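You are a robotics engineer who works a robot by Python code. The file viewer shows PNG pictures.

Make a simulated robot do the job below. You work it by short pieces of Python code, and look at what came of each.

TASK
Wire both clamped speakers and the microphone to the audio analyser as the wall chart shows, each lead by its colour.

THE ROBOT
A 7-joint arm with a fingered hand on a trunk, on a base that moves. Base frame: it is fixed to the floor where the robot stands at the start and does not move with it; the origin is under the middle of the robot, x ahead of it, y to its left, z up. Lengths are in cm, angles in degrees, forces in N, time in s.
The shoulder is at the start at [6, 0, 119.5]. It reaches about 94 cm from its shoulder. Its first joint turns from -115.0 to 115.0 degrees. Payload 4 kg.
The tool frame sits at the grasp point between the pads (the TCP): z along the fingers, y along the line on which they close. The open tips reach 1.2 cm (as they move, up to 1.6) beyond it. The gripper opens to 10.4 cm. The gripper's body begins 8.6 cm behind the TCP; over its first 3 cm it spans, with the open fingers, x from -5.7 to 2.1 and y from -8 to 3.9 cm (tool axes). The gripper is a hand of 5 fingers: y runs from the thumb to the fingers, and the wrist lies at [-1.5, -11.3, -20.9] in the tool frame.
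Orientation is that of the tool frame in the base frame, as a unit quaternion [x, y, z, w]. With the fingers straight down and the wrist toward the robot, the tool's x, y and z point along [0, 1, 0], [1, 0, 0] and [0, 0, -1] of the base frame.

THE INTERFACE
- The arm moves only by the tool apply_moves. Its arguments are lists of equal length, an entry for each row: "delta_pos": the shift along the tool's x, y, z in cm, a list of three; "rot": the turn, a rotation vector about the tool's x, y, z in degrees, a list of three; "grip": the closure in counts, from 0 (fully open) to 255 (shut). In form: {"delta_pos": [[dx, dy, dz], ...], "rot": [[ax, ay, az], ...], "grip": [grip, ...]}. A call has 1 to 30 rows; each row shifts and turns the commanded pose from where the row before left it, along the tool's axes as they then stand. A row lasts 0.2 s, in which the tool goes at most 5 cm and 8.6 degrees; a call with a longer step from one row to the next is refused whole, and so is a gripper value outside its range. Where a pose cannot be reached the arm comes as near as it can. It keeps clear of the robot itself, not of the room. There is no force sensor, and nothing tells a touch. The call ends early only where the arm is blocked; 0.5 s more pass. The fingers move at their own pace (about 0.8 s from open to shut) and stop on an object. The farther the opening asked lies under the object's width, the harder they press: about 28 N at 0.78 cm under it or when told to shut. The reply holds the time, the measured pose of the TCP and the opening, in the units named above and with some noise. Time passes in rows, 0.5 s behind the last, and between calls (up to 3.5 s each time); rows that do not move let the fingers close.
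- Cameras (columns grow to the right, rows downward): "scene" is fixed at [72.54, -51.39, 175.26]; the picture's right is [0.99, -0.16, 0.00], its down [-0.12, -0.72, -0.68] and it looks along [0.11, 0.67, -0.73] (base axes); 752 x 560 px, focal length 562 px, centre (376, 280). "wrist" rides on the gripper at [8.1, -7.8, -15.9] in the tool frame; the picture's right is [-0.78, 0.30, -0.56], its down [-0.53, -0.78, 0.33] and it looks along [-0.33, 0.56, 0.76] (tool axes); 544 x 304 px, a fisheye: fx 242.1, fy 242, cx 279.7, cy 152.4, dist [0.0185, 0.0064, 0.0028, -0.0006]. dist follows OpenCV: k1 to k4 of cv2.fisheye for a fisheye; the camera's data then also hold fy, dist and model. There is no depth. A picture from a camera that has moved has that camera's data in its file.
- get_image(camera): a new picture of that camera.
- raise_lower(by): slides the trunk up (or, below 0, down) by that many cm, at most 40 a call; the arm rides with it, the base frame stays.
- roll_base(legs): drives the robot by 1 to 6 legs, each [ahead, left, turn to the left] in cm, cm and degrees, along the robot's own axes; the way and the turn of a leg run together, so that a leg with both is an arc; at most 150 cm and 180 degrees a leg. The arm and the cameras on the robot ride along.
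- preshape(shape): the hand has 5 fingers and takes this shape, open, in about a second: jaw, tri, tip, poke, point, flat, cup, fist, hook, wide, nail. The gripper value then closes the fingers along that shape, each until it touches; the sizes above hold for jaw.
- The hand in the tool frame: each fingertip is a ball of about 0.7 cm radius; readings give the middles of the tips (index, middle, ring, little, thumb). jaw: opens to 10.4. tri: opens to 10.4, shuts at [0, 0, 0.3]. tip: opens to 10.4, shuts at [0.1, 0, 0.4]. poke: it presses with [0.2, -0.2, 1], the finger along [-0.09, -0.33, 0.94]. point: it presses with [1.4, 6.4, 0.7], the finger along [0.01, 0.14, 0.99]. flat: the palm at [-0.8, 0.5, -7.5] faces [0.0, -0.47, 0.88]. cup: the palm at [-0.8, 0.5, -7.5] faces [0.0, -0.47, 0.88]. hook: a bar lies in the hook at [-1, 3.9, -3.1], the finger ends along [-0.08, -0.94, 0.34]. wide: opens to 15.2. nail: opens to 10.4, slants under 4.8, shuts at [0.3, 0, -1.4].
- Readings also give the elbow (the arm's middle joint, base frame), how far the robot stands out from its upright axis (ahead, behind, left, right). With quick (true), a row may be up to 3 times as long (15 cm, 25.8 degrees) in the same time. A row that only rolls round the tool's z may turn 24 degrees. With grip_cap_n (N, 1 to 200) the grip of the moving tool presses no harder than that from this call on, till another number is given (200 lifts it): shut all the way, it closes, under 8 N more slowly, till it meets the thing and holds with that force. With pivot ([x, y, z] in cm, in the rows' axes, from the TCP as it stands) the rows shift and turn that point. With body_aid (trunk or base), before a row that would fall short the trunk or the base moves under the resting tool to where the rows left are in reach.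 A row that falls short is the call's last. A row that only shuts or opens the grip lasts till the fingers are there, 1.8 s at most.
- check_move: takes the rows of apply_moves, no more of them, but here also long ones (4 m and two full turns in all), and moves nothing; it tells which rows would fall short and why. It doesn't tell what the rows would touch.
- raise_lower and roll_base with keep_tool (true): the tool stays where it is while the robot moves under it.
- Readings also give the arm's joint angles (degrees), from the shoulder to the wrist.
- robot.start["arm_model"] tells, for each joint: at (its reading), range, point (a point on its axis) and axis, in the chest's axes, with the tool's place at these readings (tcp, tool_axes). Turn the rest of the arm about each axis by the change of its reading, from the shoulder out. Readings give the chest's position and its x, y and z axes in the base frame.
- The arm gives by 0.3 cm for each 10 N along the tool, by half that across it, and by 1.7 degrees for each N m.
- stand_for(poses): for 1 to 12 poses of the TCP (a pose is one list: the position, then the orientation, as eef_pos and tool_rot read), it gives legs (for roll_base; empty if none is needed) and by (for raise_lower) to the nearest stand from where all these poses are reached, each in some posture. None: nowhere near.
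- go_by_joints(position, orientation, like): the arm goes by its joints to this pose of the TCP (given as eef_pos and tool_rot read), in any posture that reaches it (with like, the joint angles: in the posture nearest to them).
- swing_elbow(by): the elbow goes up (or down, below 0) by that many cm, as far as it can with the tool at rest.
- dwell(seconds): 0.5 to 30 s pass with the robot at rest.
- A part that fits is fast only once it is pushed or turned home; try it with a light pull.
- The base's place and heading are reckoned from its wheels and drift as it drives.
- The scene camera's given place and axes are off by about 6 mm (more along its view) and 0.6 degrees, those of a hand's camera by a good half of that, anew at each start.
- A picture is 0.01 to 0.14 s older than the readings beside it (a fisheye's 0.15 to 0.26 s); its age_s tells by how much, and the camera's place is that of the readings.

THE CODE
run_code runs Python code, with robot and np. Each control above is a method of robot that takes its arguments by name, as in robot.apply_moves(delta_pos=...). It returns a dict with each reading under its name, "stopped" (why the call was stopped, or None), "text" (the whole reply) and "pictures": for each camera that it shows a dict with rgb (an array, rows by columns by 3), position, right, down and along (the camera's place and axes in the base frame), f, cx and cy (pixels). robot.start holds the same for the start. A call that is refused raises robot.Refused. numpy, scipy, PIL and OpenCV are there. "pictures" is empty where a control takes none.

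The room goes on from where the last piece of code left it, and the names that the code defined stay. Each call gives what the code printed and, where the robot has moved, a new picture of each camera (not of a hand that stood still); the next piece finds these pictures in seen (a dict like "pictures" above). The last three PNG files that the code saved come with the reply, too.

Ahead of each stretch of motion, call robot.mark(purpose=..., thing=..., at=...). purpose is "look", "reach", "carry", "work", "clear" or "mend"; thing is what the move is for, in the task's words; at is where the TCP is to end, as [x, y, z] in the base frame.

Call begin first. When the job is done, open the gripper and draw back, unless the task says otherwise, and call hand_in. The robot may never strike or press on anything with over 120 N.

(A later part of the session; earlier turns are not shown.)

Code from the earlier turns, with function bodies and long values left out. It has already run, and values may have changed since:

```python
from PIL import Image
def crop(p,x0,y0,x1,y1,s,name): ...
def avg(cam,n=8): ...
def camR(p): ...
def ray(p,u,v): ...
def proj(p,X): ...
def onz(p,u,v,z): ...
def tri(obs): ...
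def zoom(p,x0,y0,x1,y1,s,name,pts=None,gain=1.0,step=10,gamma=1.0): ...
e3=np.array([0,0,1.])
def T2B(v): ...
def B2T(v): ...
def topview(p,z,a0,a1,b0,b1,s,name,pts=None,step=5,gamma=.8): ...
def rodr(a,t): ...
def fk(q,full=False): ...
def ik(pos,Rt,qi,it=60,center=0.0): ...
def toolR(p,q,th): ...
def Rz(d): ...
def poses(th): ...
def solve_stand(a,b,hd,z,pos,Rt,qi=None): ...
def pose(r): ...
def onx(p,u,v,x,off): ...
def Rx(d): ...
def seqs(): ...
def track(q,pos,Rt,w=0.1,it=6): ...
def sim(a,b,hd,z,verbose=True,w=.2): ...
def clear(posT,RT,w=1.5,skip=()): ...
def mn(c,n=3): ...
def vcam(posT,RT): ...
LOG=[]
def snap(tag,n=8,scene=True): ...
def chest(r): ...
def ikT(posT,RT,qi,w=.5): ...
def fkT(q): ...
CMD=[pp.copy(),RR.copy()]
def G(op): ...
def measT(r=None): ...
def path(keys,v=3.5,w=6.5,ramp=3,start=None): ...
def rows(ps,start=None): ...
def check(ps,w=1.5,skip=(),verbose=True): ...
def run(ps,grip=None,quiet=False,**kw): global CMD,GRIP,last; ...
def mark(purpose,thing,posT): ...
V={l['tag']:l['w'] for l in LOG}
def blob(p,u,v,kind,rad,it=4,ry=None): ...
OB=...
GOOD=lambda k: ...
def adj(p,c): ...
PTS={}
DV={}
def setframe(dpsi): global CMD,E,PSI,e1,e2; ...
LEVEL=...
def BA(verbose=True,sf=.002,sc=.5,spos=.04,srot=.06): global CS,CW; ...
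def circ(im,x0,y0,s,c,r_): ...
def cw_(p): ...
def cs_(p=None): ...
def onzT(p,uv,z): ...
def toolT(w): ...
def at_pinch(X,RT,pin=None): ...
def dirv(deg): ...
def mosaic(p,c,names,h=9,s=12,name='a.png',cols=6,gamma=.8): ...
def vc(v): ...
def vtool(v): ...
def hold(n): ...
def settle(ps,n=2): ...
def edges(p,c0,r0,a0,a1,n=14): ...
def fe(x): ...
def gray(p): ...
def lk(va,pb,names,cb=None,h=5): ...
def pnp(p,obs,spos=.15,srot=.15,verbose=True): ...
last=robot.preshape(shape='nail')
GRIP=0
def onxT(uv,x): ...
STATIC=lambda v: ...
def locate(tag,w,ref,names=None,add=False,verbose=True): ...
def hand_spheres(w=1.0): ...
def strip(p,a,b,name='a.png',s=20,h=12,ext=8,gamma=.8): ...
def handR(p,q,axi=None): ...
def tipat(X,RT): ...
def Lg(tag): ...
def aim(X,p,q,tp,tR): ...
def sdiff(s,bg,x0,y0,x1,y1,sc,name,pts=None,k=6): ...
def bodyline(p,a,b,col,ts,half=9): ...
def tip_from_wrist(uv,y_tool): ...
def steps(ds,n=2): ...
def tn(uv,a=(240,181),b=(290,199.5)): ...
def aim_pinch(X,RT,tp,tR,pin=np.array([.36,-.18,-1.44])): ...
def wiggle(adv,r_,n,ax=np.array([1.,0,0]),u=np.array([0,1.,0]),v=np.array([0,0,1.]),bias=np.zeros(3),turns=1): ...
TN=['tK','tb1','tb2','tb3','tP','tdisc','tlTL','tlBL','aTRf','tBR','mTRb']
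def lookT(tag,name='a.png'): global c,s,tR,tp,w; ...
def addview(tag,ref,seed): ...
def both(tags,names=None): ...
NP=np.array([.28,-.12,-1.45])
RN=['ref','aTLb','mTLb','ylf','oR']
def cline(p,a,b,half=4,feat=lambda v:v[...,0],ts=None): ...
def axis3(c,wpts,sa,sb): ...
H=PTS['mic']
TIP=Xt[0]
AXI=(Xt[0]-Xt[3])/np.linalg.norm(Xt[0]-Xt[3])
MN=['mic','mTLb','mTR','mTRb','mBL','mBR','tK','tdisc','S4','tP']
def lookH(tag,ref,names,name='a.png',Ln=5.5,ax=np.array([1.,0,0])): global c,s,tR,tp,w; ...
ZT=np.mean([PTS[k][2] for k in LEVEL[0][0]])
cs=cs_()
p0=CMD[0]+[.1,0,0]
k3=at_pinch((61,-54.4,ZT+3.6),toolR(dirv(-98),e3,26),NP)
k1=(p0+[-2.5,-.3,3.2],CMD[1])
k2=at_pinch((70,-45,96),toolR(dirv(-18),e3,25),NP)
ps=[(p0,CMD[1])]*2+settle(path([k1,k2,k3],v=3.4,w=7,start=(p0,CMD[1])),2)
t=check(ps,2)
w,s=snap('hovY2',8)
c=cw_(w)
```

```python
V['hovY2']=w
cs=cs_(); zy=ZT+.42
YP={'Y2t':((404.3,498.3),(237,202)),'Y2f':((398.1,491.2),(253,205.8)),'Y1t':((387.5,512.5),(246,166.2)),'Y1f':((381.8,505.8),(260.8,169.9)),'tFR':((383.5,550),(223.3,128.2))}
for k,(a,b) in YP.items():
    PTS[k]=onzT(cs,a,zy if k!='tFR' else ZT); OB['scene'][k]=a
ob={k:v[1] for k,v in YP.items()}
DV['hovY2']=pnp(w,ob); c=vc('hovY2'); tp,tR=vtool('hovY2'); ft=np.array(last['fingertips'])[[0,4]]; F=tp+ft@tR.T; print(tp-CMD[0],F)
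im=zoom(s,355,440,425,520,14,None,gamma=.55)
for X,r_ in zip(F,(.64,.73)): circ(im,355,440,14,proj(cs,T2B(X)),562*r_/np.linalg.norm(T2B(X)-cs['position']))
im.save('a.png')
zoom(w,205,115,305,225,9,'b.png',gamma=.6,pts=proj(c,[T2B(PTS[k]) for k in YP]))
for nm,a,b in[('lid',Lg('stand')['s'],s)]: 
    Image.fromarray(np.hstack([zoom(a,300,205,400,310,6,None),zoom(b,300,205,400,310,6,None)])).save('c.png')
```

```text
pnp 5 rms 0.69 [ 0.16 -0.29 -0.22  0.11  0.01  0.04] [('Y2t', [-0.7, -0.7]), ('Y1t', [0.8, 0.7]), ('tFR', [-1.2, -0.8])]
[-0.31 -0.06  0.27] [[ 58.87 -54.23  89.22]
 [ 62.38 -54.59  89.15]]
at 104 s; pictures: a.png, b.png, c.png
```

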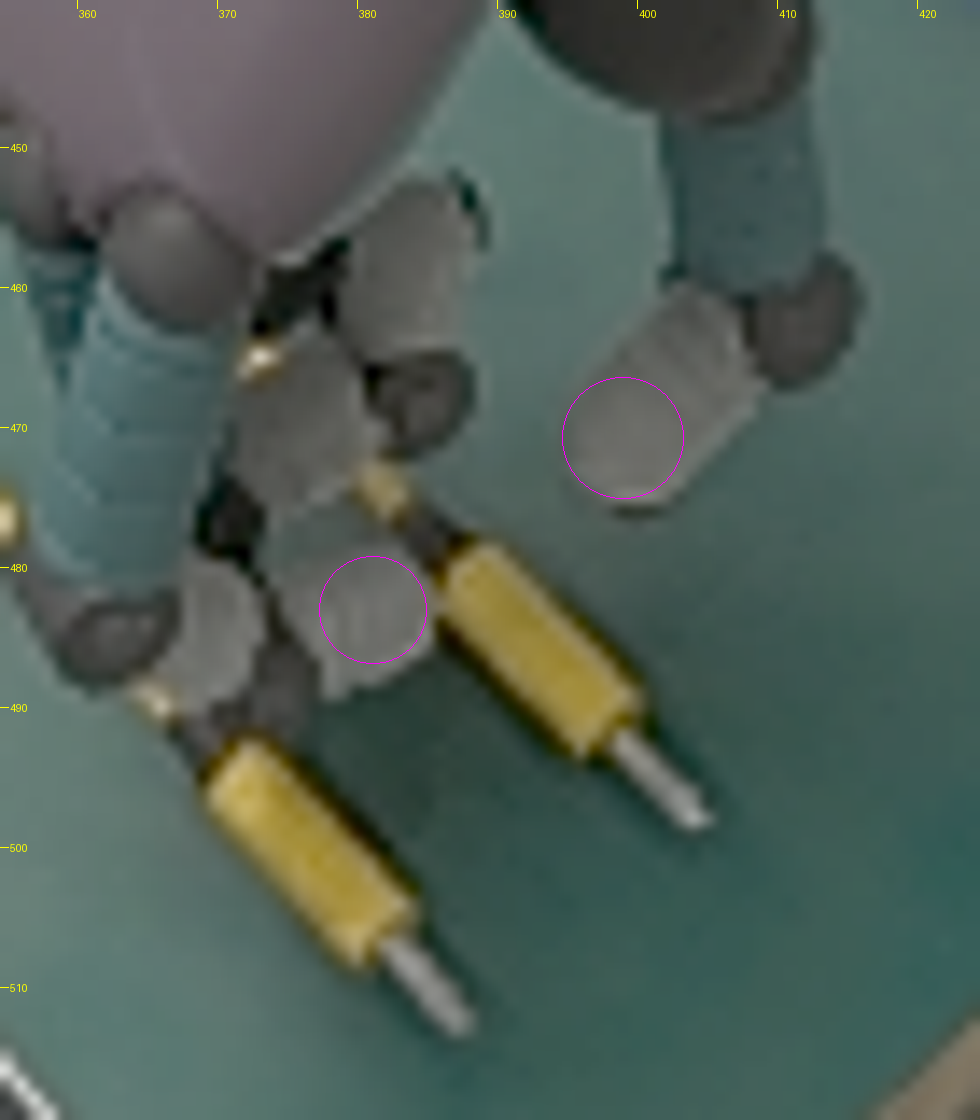

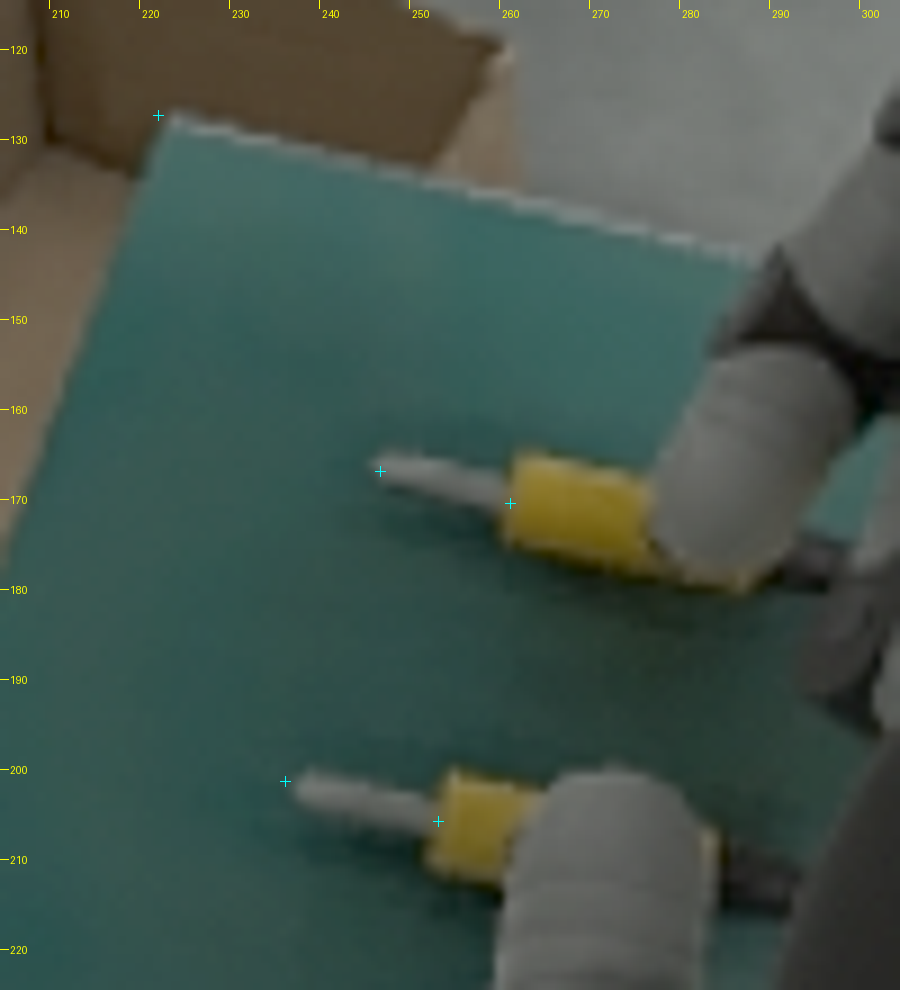

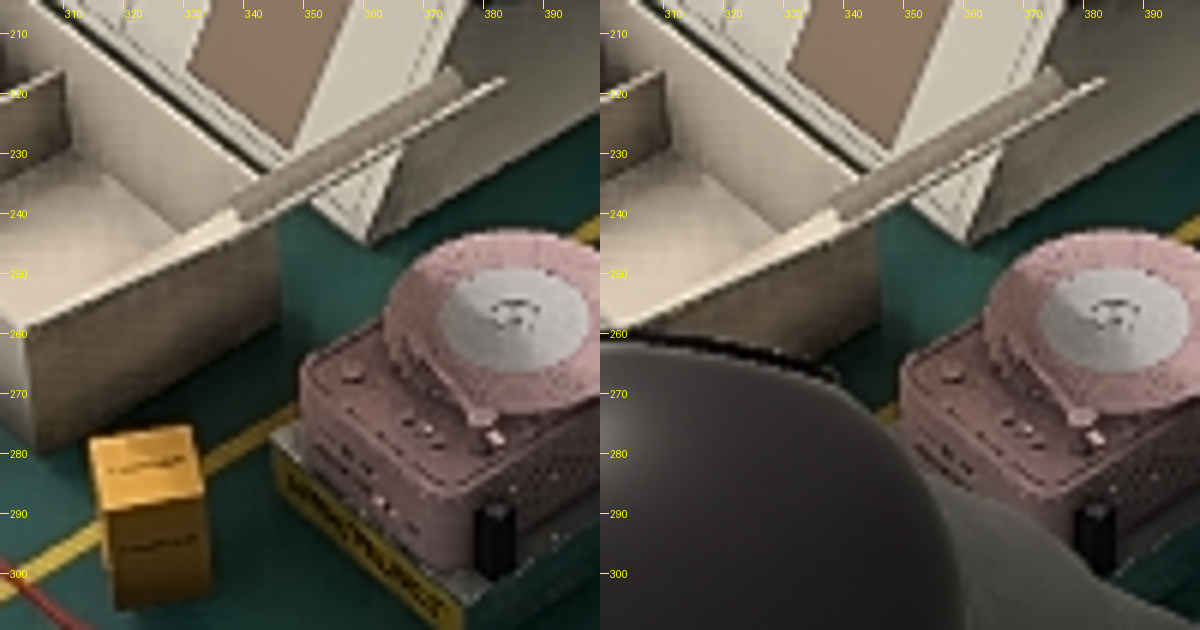

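```python
import inspect
from PIL import Image
w,s=snap('hovY2b')
Image.fromarray(np.clip(w['rgb'],0,255).astype(np.uint8)).resize((1088,608),Image.LANCZOS).save('a.png')
Image.fromarray(np.clip(s['rgb'],0,255).astype(np.uint8)).resize((1504,1120),Image.LANCZOS).save('b.png')
print(type(c), c.keys() if hasattr(c,'keys') else c)
print(tp,tR,ft)
import dis
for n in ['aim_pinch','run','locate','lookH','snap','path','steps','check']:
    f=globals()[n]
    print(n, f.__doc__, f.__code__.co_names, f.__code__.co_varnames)
print(NP,TIP,AXI,H)
print(RN,MN,TN)
```

```text
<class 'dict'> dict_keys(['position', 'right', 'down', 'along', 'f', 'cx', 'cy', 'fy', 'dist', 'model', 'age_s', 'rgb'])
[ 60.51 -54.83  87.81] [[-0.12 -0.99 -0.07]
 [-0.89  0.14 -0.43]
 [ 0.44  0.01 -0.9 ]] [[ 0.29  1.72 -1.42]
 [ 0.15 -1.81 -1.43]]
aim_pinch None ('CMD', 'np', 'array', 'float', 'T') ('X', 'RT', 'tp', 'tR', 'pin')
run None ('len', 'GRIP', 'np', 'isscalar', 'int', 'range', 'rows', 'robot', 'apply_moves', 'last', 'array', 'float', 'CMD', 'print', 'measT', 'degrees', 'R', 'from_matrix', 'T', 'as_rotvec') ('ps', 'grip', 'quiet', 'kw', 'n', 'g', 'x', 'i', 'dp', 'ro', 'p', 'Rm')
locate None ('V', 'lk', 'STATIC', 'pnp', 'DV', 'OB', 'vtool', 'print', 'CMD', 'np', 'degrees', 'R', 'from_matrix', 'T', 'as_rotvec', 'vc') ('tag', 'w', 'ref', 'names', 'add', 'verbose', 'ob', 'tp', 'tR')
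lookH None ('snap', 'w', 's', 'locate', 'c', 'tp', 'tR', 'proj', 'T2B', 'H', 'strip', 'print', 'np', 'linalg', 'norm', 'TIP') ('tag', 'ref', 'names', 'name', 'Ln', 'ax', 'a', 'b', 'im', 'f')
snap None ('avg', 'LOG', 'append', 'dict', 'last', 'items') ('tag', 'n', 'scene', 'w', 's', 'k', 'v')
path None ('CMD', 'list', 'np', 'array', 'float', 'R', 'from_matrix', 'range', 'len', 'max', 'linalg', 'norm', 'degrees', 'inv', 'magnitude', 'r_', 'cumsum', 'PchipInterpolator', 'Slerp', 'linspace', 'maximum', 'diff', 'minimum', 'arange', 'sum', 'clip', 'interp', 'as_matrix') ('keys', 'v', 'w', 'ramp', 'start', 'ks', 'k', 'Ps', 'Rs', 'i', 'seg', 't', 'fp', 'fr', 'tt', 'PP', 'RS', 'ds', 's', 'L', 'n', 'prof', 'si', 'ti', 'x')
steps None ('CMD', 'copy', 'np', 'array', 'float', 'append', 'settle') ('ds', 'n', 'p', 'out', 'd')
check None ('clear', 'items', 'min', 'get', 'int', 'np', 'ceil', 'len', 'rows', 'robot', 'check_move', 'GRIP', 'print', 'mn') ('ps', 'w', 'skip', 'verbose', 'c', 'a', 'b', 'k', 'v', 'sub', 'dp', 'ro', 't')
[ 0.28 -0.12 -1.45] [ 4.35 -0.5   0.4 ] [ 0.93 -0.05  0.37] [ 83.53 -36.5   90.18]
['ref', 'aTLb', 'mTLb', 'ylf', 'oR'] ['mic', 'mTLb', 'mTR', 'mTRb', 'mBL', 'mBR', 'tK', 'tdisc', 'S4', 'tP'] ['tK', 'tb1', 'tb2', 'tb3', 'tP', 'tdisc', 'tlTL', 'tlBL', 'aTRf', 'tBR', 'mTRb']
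at 104 s; pictures: a.png, b.png
```

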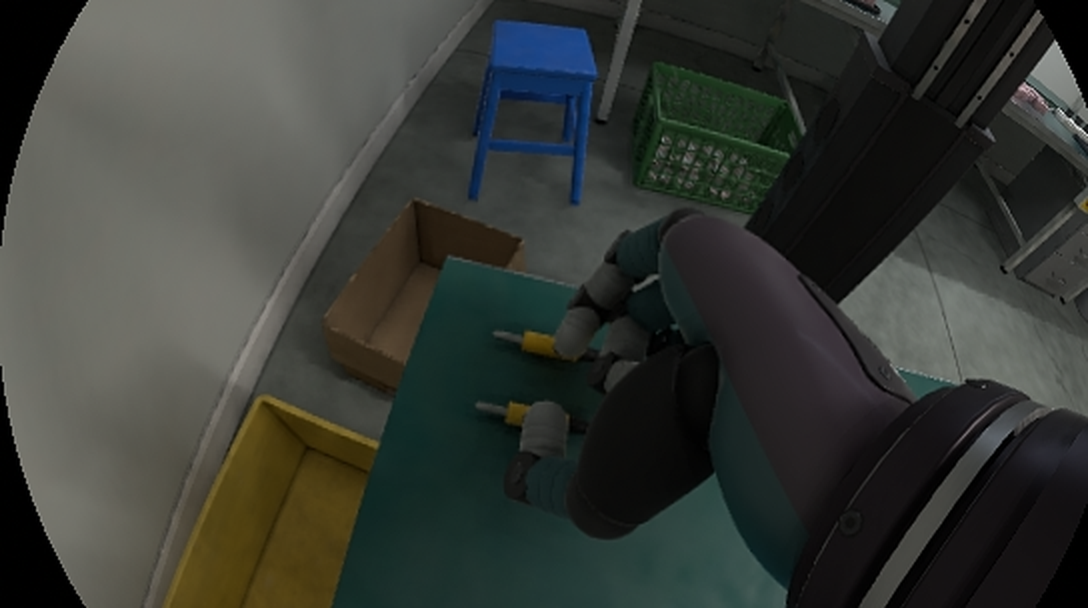

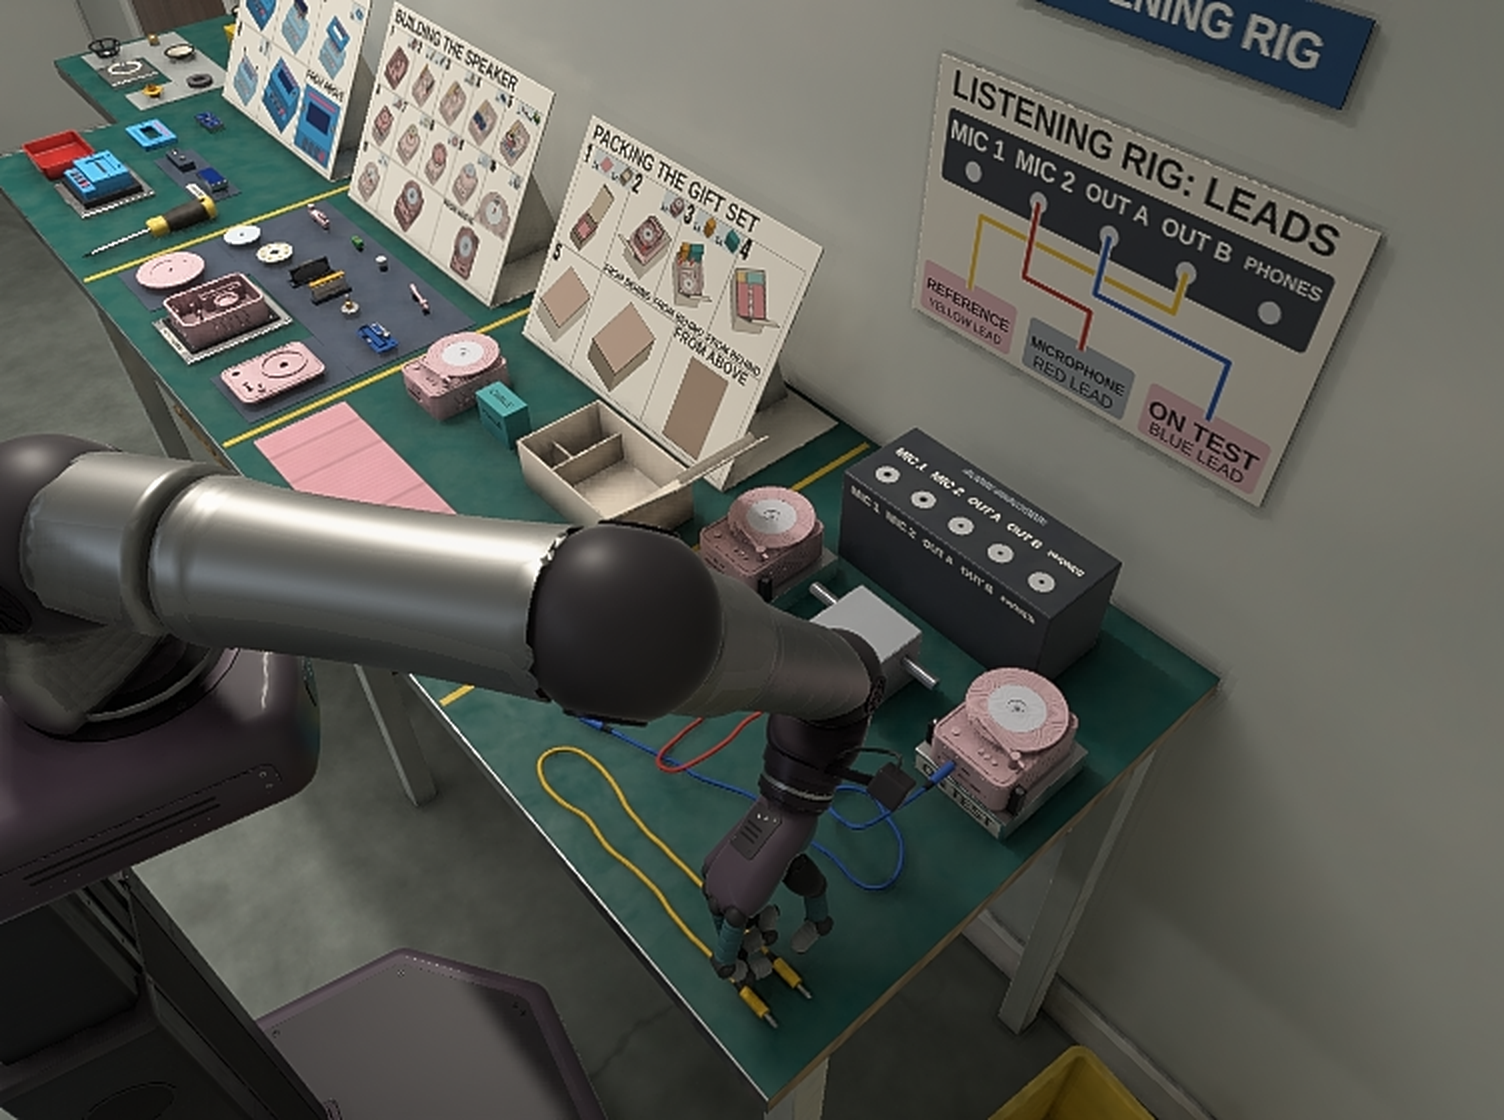

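```python
mid=ft.mean(0)
RT=CMD[1].copy()
k=aim_pinch(np.array([61.0,-54.5,ZT+0.4]),RT,tp,tR,pin=mid)
print(k)
```

```text
(array([ 61.21, -54.85,  84.12]), array([[-0.13, -0.99, -0.06],
       [-0.89,  0.14, -0.43],
       [ 0.44, -0.01, -0.9 ]]))
at 104 s; pictures: none, as the robot has not moved
```

```python
up=(k[0]+np.array([0,0,1.6]),k[1])
ps=settle(path([up,k],v=1.2,w=4,ramp=2),2)
print(len(ps))
mark('reach','yellow lead plug',k[0])
run(ps,GRIP)
w,s=snap('dnY2')
print(measT(), CMD[0])
zoom(w,200,120,360,260,6,'a.png',gamma=0.75)
zoom(s,340,450,430,530,10,'b.png',gamma=0.75)
```

```text
6
t 105.5 at [ 61.1  -54.83  84.76] err [-0.11  0.03  0.64] [-0.27  1.4  -0.1 ] open 2.05 tips [0.32, 1.68, -1.44] [0.15, -1.81, -1.43] q [44.8, 89.3, 36.2, 77.1, 101.1, -83.1, 32.8] trunk [34.15, -2.34, 129.75]
(array([ 61.1 , -54.83,  84.76]), array([[-0.12, -0.99, -0.08],
       [-0.89,  0.14, -0.44],
       [ 0.45,  0.02, -0.9 ]])) [ 61.21 -54.85  84.12]
at 105 s; pictures: scene, wrist, a.png, b.png
```

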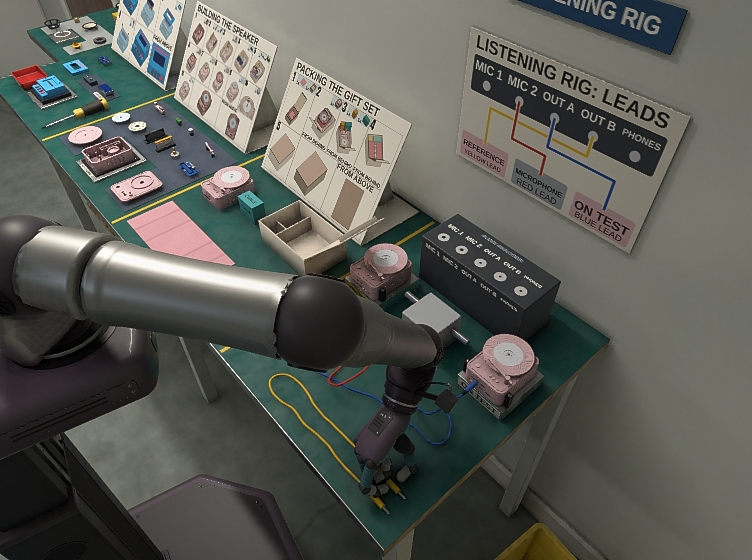

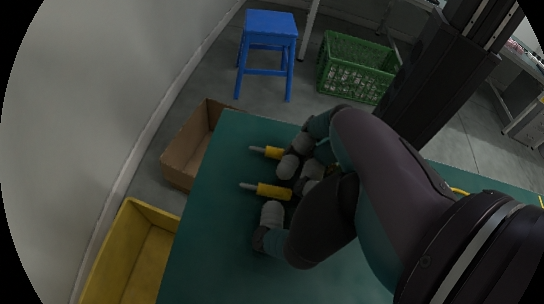

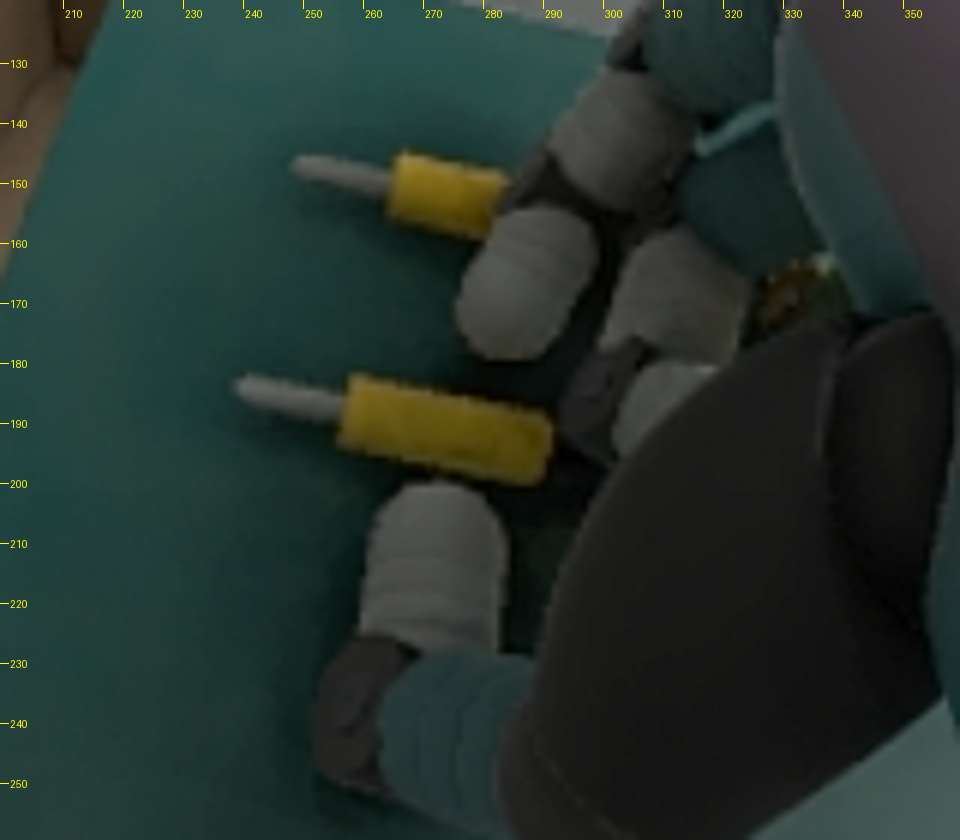

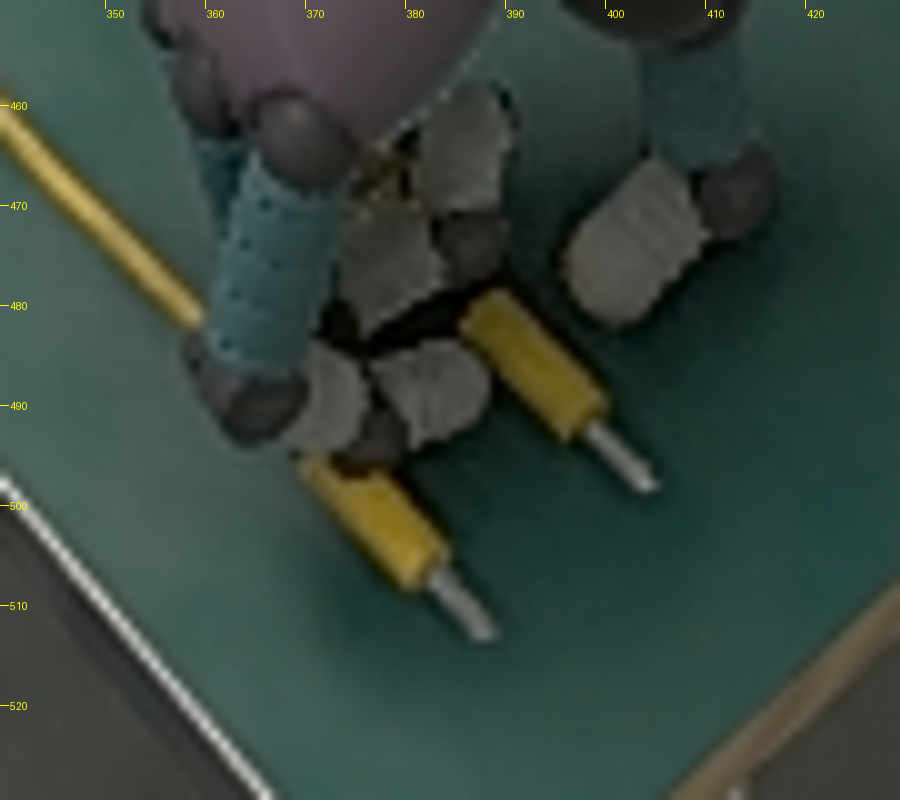

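```python
print(OB['hovY2'])
try:
    c,tp,tR=locate('dnY2',w,'hovY2',list(OB['hovY2'].keys()))
except Exception as e:
    print('ERR',e)
print(last.keys())
ft=np.array([last[k_] for k_ in last if 'tip' in k_][0])
print(ft)
```

```text
Traceback (most recent call last):
  File "code88", line 2, in <module>
    print(OB['hovY2'])
          ~~^^^^^^^^^
KeyError: 'hovY2'
at 105 s; pictures: none, as the robot has not moved
```

```python
print(last.keys())
print([k_ for k_ in OB])
print(type(V['hovY2']), DV.get('hovY2'))
cw=cw_(w)
for n in ['Y2t','Y2f','Y1t','Y1f','tFR']:
    print(n, proj(cw,T2B(PTS[n])))
```

```text
dict_keys(['stopped', 'text', 't', 'eef_pos', 'tool_rot', 'opening', 'shape', 'fingertips', 'joint angles', 'elbow', "joints allow a turn about the tool's z of", 'trunk travel left (down, up)', 'robot x, y, heading', 'stands out', 'chest position', 'chest axes', 'pictures'])
['scene', 'stand', 'wp1', 'wp2', 'hovB2', 'dnB2', 'preT1', 'hovR2', 'preM2']
<class 'dict'> [ 0.16 -0.29 -0.22  0.11  0.01  0.04]
Y2t [238.67 179.49]
Y2f [257.91 184.45]
Y1t [250.46 143.02]
Y1f [266.5  146.96]
tFR [223.47 103.66]
at 105 s; pictures: none, as the robot has not moved
```

```python
c,tp,tR=locate('dnY2',w,'hovY2',['Y2t','Y2f','Y1t','Y1f','tFR'])
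F=np.array(last['fingertips']); print(F)
ft=F[[0,4]]
for f_ in F: print(tp+tR@f_)
im=mosaic(w,c,['Y2t','Y2f','Y1t','Y1f','tFR'])
```

```text
Traceback (most recent call last):
  File "code90", line 2, in <module>
    c,tp,tR=locate('dnY2',w,'hovY2',['Y2t','Y2f','Y1t','Y1f','tFR'])
            ~~~~~~^^^^^^^^^^^^^^^^^^^^^^^^^^^^^^^^^^^^^^^^^^^^^^^^^^
  File "code37", line 4, in locate
    V[tag]=w; ob=lk(ref,w,names or STATIC(ref)); DV[tag]=pnp(w,ob,verbose=verbose)
                 ~~^^^^^^^^^^^^^^^^^^^^^^^^^^^^
  File "code34", line 8, in lk
    X=T2B(PTS[k]); ua=np.array(OB[va][k]); ub=proj(cb,X)
                               ~~^^^^
KeyError: 'hovY2'
at 105 s; pictures: none, as the robot has not moved
```

```python
YN=['Y2t','Y2f','Y1t','Y1f','tFR']
ch=vc('hovY2')
OB['hovY2']={n:tuple(proj(ch,T2B(PTS[n]))) for n in YN}
c,tp,tR=locate('dnY2',w,'hovY2',YN)
F=np.array(last['fingertips']); print(F)
ft=F[[0,4]]
for f_ in F: print(tp+tR@f_)
im=mosaic(w,c,YN)
```

```text
pnp 4 rms 0.29 [ 0.09 -0.29 -0.23  0.1   0.06  0.05] []
tool-CMD [-0.24  0.03  0.99] [-0.12  1.4  -0.06]
[[ 0.32  1.68 -1.44]
 [-0.93 -0.46 -4.76]
 [-2.47 -0.78 -5.71]
 [-3.68 -0.79 -6.25]
 [ 0.15 -1.81 -1.43]]
[ 59.39 -54.24  86.57]
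[ 61.92 -51.99  88.96]
[ 62.49 -50.25  89.12]
[ 62.68 -48.94  89.07]
[ 62.86 -54.59  86.43]
at 105 s; pictures: a.png
```

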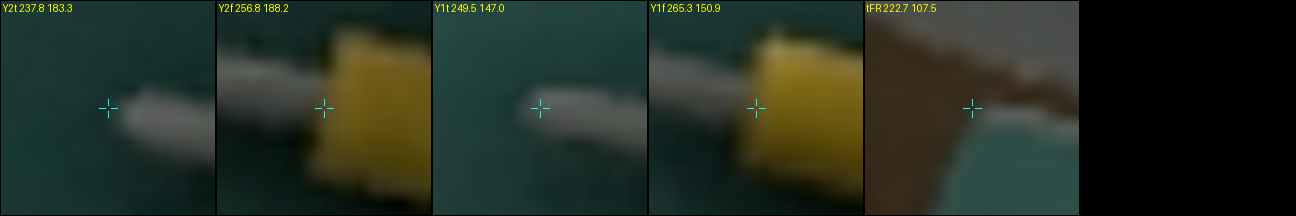

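```python
print(type(LOG), len(LOG), LOG[0].keys() if isinstance(LOG[0],dict) else type(LOG[0]))
for t_ in ['nail1','dn2','gr2','dnR2','grR2','dnR2b','grR2b','hovY2','dnY2']:
    try:
        L=Lg(t_)
        r=L['last'] if 'last' in L else L
        print(t_, [k_ for k_ in L.keys()][:8])
        break
    except Exception as e: print(t_,e)
for t_ in ['nail1','dn2','gr2','dnR2','grR2','dnR2b','grR2b','hovY2','dnY2']:
    try:
        a_,b_=vtool(t_)
        L=Lg(t_)
        rr=[v for v in L.values() if isinstance(v,dict) and 'fingertips' in v]
        F_=np.array(rr[0]['fingertips']) if rr else np.array(L['fingertips'])
        print(t_, a_, 'idx',a_+b_@F_[0],'th',a_+b_@F_[4], F_[0],F_[4], 'zaxis',b_[:,2])
    except Exception as e: print(t_,'ERR',e)
```

```text
<class 'list'> 45 dict_keys(['tag', 'w', 's', 'r'])
nail1 ['tag', 'w', 's', 'r']
nail1 [ 67.21 -22.63  87.47] idx [ 69.01 -22.39  88.84] th [ 65.46 -23.81  88.95] [ 0.36  1.78 -1.36] [ 0.17 -2.03 -1.58] zaxis [-0.15  0.45 -0.88]
dn2 [ 67.29 -22.4   84.76] idx [ 69.04 -22.2   86.08] th [ 65.69 -23.27  86.24] [ 0.32  1.71 -1.35] [ 0.39 -1.8  -1.45] zaxis [-0.15  0.44 -0.88]
gr2 [ 67.23 -22.3   84.59] idx [ 68.01 -22.31  85.97] th [ 66.17 -22.96  86.19] [ 0.43  0.73 -1.34] [ 0.48 -1.22 -1.55] zaxis [-0.15  0.44 -0.88]
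dnR2 [72.27  1.55 85.17] idx [74.32  1.25 86.48] th [70.35  0.96 86.69] [ 0.13  1.98 -1.44] [ 0.41 -2.   -1.48] zaxis [-0.07  0.47 -0.88]
grR2 [72.32  1.71 85.07] idx [73.46  1.69 86.39] th [71.03  1.23 86.73] [ 0.47  1.12 -1.24] [ 0.5  -1.35 -1.61] zaxis [-0.06  0.47 -0.88]
dnR2b [70.8   0.67 84.54] idx [72.97  0.67 85.8 ] th [68.74 -0.09 86.  ] [ 0.18  2.13 -1.32] [ 0.28 -2.17 -1.48] zaxis [-0.08  0.42 -0.91]
grR2b [70.83  0.65 84.54] idx [71.85  0.66 85.95] th [69.42  0.   86.02] [ 0.44  1.01 -1.35] [ 0.28 -1.5  -1.5 ] zaxis [-0.08  0.41 -0.91]
hovY2 [ 60.51 -54.83  87.81] idx [ 58.87 -54.23  89.22] th [ 62.38 -54.59  89.15] [ 0.29  1.72 -1.42] [ 0.15 -1.81 -1.43] zaxis [-0.07 -0.43 -0.9 ]
dnY2 [ 60.98 -54.82  85.11] idx [ 59.39 -54.24  86.57] th [ 62.86 -54.59  86.43] [ 0.32  1.68 -1.44] [ 0.15 -1.81 -1.43] zaxis [-0.08 -0.44 -0.9 ]
at 105 s; pictures: none, as the robot has not moved
```

```python
cs=cs_(s)
def TT(obs):
    r=tri(obs)
    return r
r=tri([(c,289.5,151),(cs,376.5,492.7)]) if True else None
print(r)
```

```text
(array([ 77.99, -14.15,  87.07]), [0.08, 0.08])
at 105 s; pictures: none, as the robot has not moved
```

```python
K=B2T(r[0]); print('DIP',K, 'tool',tR.T@(K-tp))
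for nm,uw,us in [('idx tip',(283.5,171.5),(384.2,488.2)),('th tip',(272,209),(400.8,476.8)),('th IP',(260,238),(413.5,468.2)),('PIP',(307,124),(364.8,489.3)),('Y2 rear',(291,195),(387.5,480)),('Y2 f',(256.7,188),(398,491.8)),('Y2 t',(238.7,183.7),(404.8,498.3)),('Y1 f',(264.8,150.3),(382.3,506.3)),('Y1 t',(248,146.7),(388.8,513.2))]:
    r_=tri([(c,*uw),(cs,*us)]); X=B2T(r_[0]); print(nm,X,r_[1],'tool',tR.T@(X-tp))
```

```text
DIP [ 57.9  -54.14  87.07] tool [ 0.62  3.18 -1.81]
idx tip [ 59.49 -54.25  86.46] [0.05, 0.05] tool [ 0.26  1.58 -1.35]
th tip [ 62.77 -54.62  86.52] [0.07, 0.07] tool [ 0.23 -1.72 -1.5 ]
th IP [ 65.16 -55.08  87.02] [0.08, 0.08] tool [ 0.58 -4.14 -1.93]
PIP [ 56.36 -53.24  88.98] [0.03, 0.03] tool [ 0.85  4.87 -3.8 ]
Y2 rear [ 61.01 -53.33  85.77] [0.08, 0.08] tool [-1.04  0.18 -1.25]
Y2 f [ 61.   -55.96  85.7 ] [0.01, 0.01] tool [ 1.27 -0.17 -0.03]
Y2 t [ 61.05 -57.43  85.77] [0.07, 0.07] tool [ 2.6  -0.43  0.54]
Y1 f [ 57.49 -56.04  85.82] [0.03, 0.03] tool [1.81 3.29 0.17]
Y1 t [ 57.52 -57.51  85.82] [0.06, 0.06] tool [3.11 3.05 0.81]
at 105 s; pictures: none, as the robot has not moved
```

```python
ps=steps([(0.05,0,0.65),(0.5,0,0.1),(0.0,0,-0.55),(0.1,0,-0.45)],2)
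mark('reach','yellow lead plug',ps[-1][0])
run(ps,GRIP)
w,s=snap('dnY2b')
c,tp,tR=locate('dnY2b',w,'hovY2',YN)
F=np.array(last['fingertips']); ft=F[[0,4]]
for f_ in ft: print(tp+tR@f_)
zoom(w,200,120,360,260,6,'a.png',gamma=0.75)
zoom(s,340,450,430,530,10,'b.png',gamma=0.75)
```

```text
t 106.8 at [ 61.74 -54.83  84.32] err [-0.12  0.02  0.45] [-0.13  0.21  0.  ] open 2.06 tips [0.32, 1.68, -1.44] [0.22, -1.82, -1.58] q [44.5, 89.7, 36.3, 76.2, 100.9, -82.3, 32.6] trunk [34.2, -2.38, 129.65]
pnp 2 rms 0.34 [ 0.09 -0.28 -0.05  0.08  0.03  0.02] []
tool-CMD [-0.29 -0.09  0.67] [-0.1   0.31 -0.03]
[ 59.95 -54.36  85.97]
[ 63.44 -54.71  86.05]
at 107 s; pictures: scene, wrist, a.png, b.png
```

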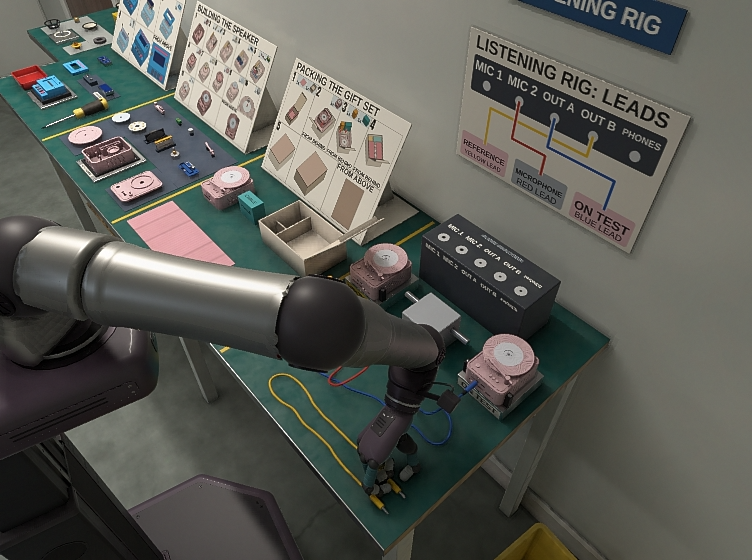

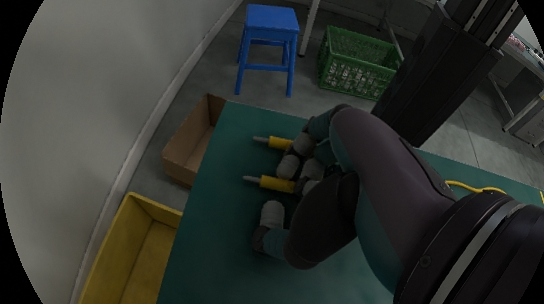

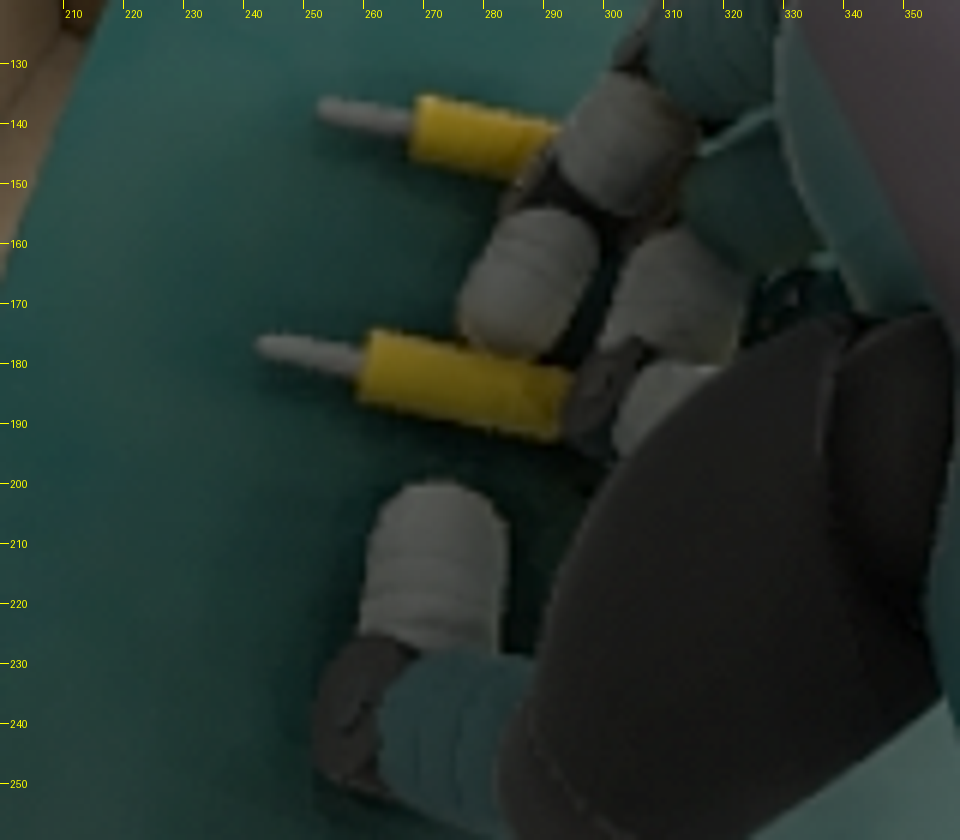

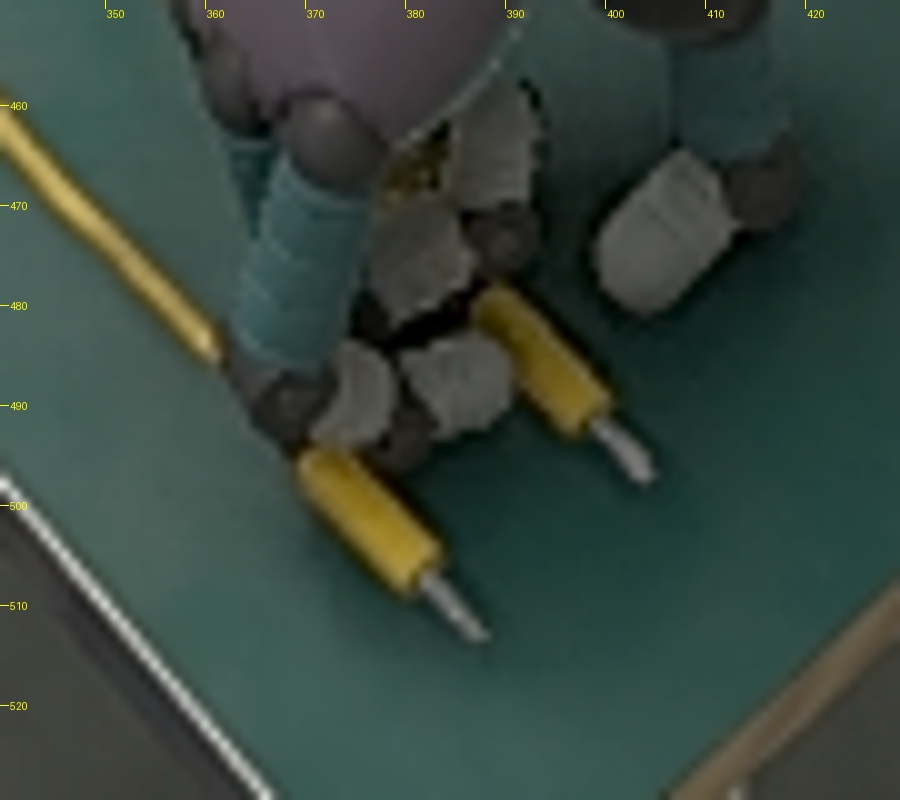

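```python
mark('reach','yellow lead plug',CMD[0])
run(hold(1),255,grip_cap_n=6)
w,s=snap('grY2')
zoom(w,200,120,360,260,6,'a.png',gamma=0.75)
zoom(s,340,450,430,530,10,'b.png',gamma=0.75)
```

```text
t 107.6 at [ 61.77 -54.85  84.47] err [-0.09  0.    0.6 ] [-0.06  0.12  0.09] open 1.19 tips [0.28, 1.13, -1.36] [0.45, -1.3, -1.52] q [44.5, 89.7, 36.3, 76.3, 100.9, -82.1, 32.8] trunk [34.21, -2.36, 129.64]
at 108 s; pictures: scene, wrist, a.png, b.png
```

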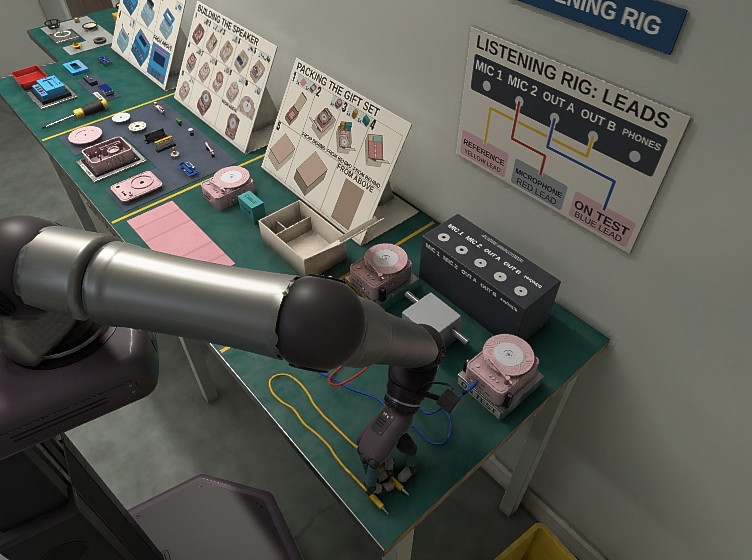

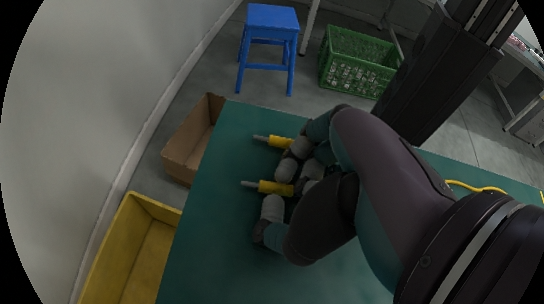

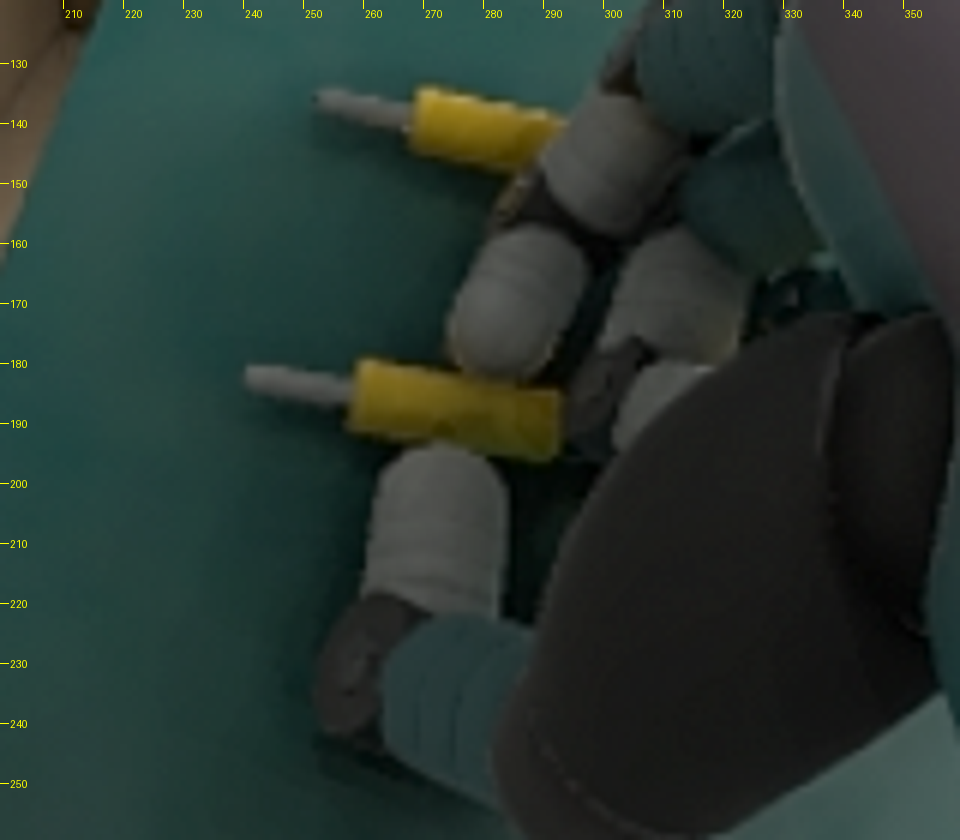

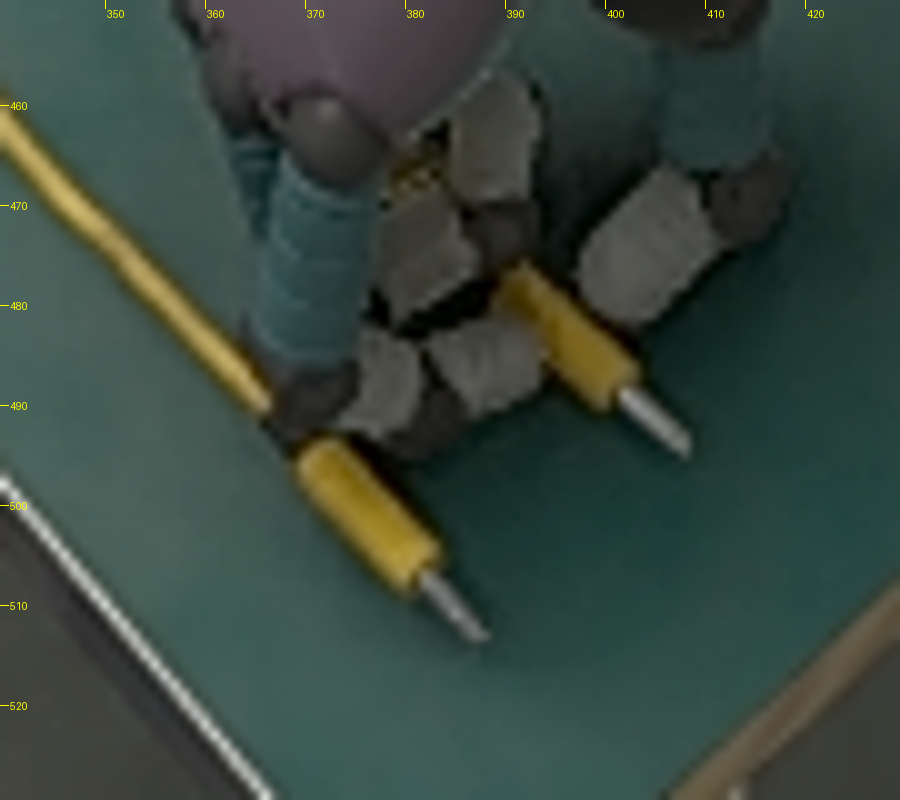

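```python
run(steps([(0,0,0.38)],2),255,grip_cap_n=7)
w,s=snap('grY2b')
zoom(w,200,120,360,260,6,'a.png',gamma=0.75)
zoom(s,340,450,430,530,10,'b.png',gamma=0.75)
```

```text
t 108.8 at [ 61.72 -54.87  84.49] err [-0.14 -0.01  0.24] [-0.02 -0.02 -0.05] open 0.36 tips [0.4, 0.53, -1.4] [0.3, -1.28, -1.51] q [44.7, 89.5, 36.3, 76.7, 100.9, -81.9, 32.9] trunk [34.16, -2.27, 129.59]
at 109 s; pictures: scene, wrist, a.png, b.png
```

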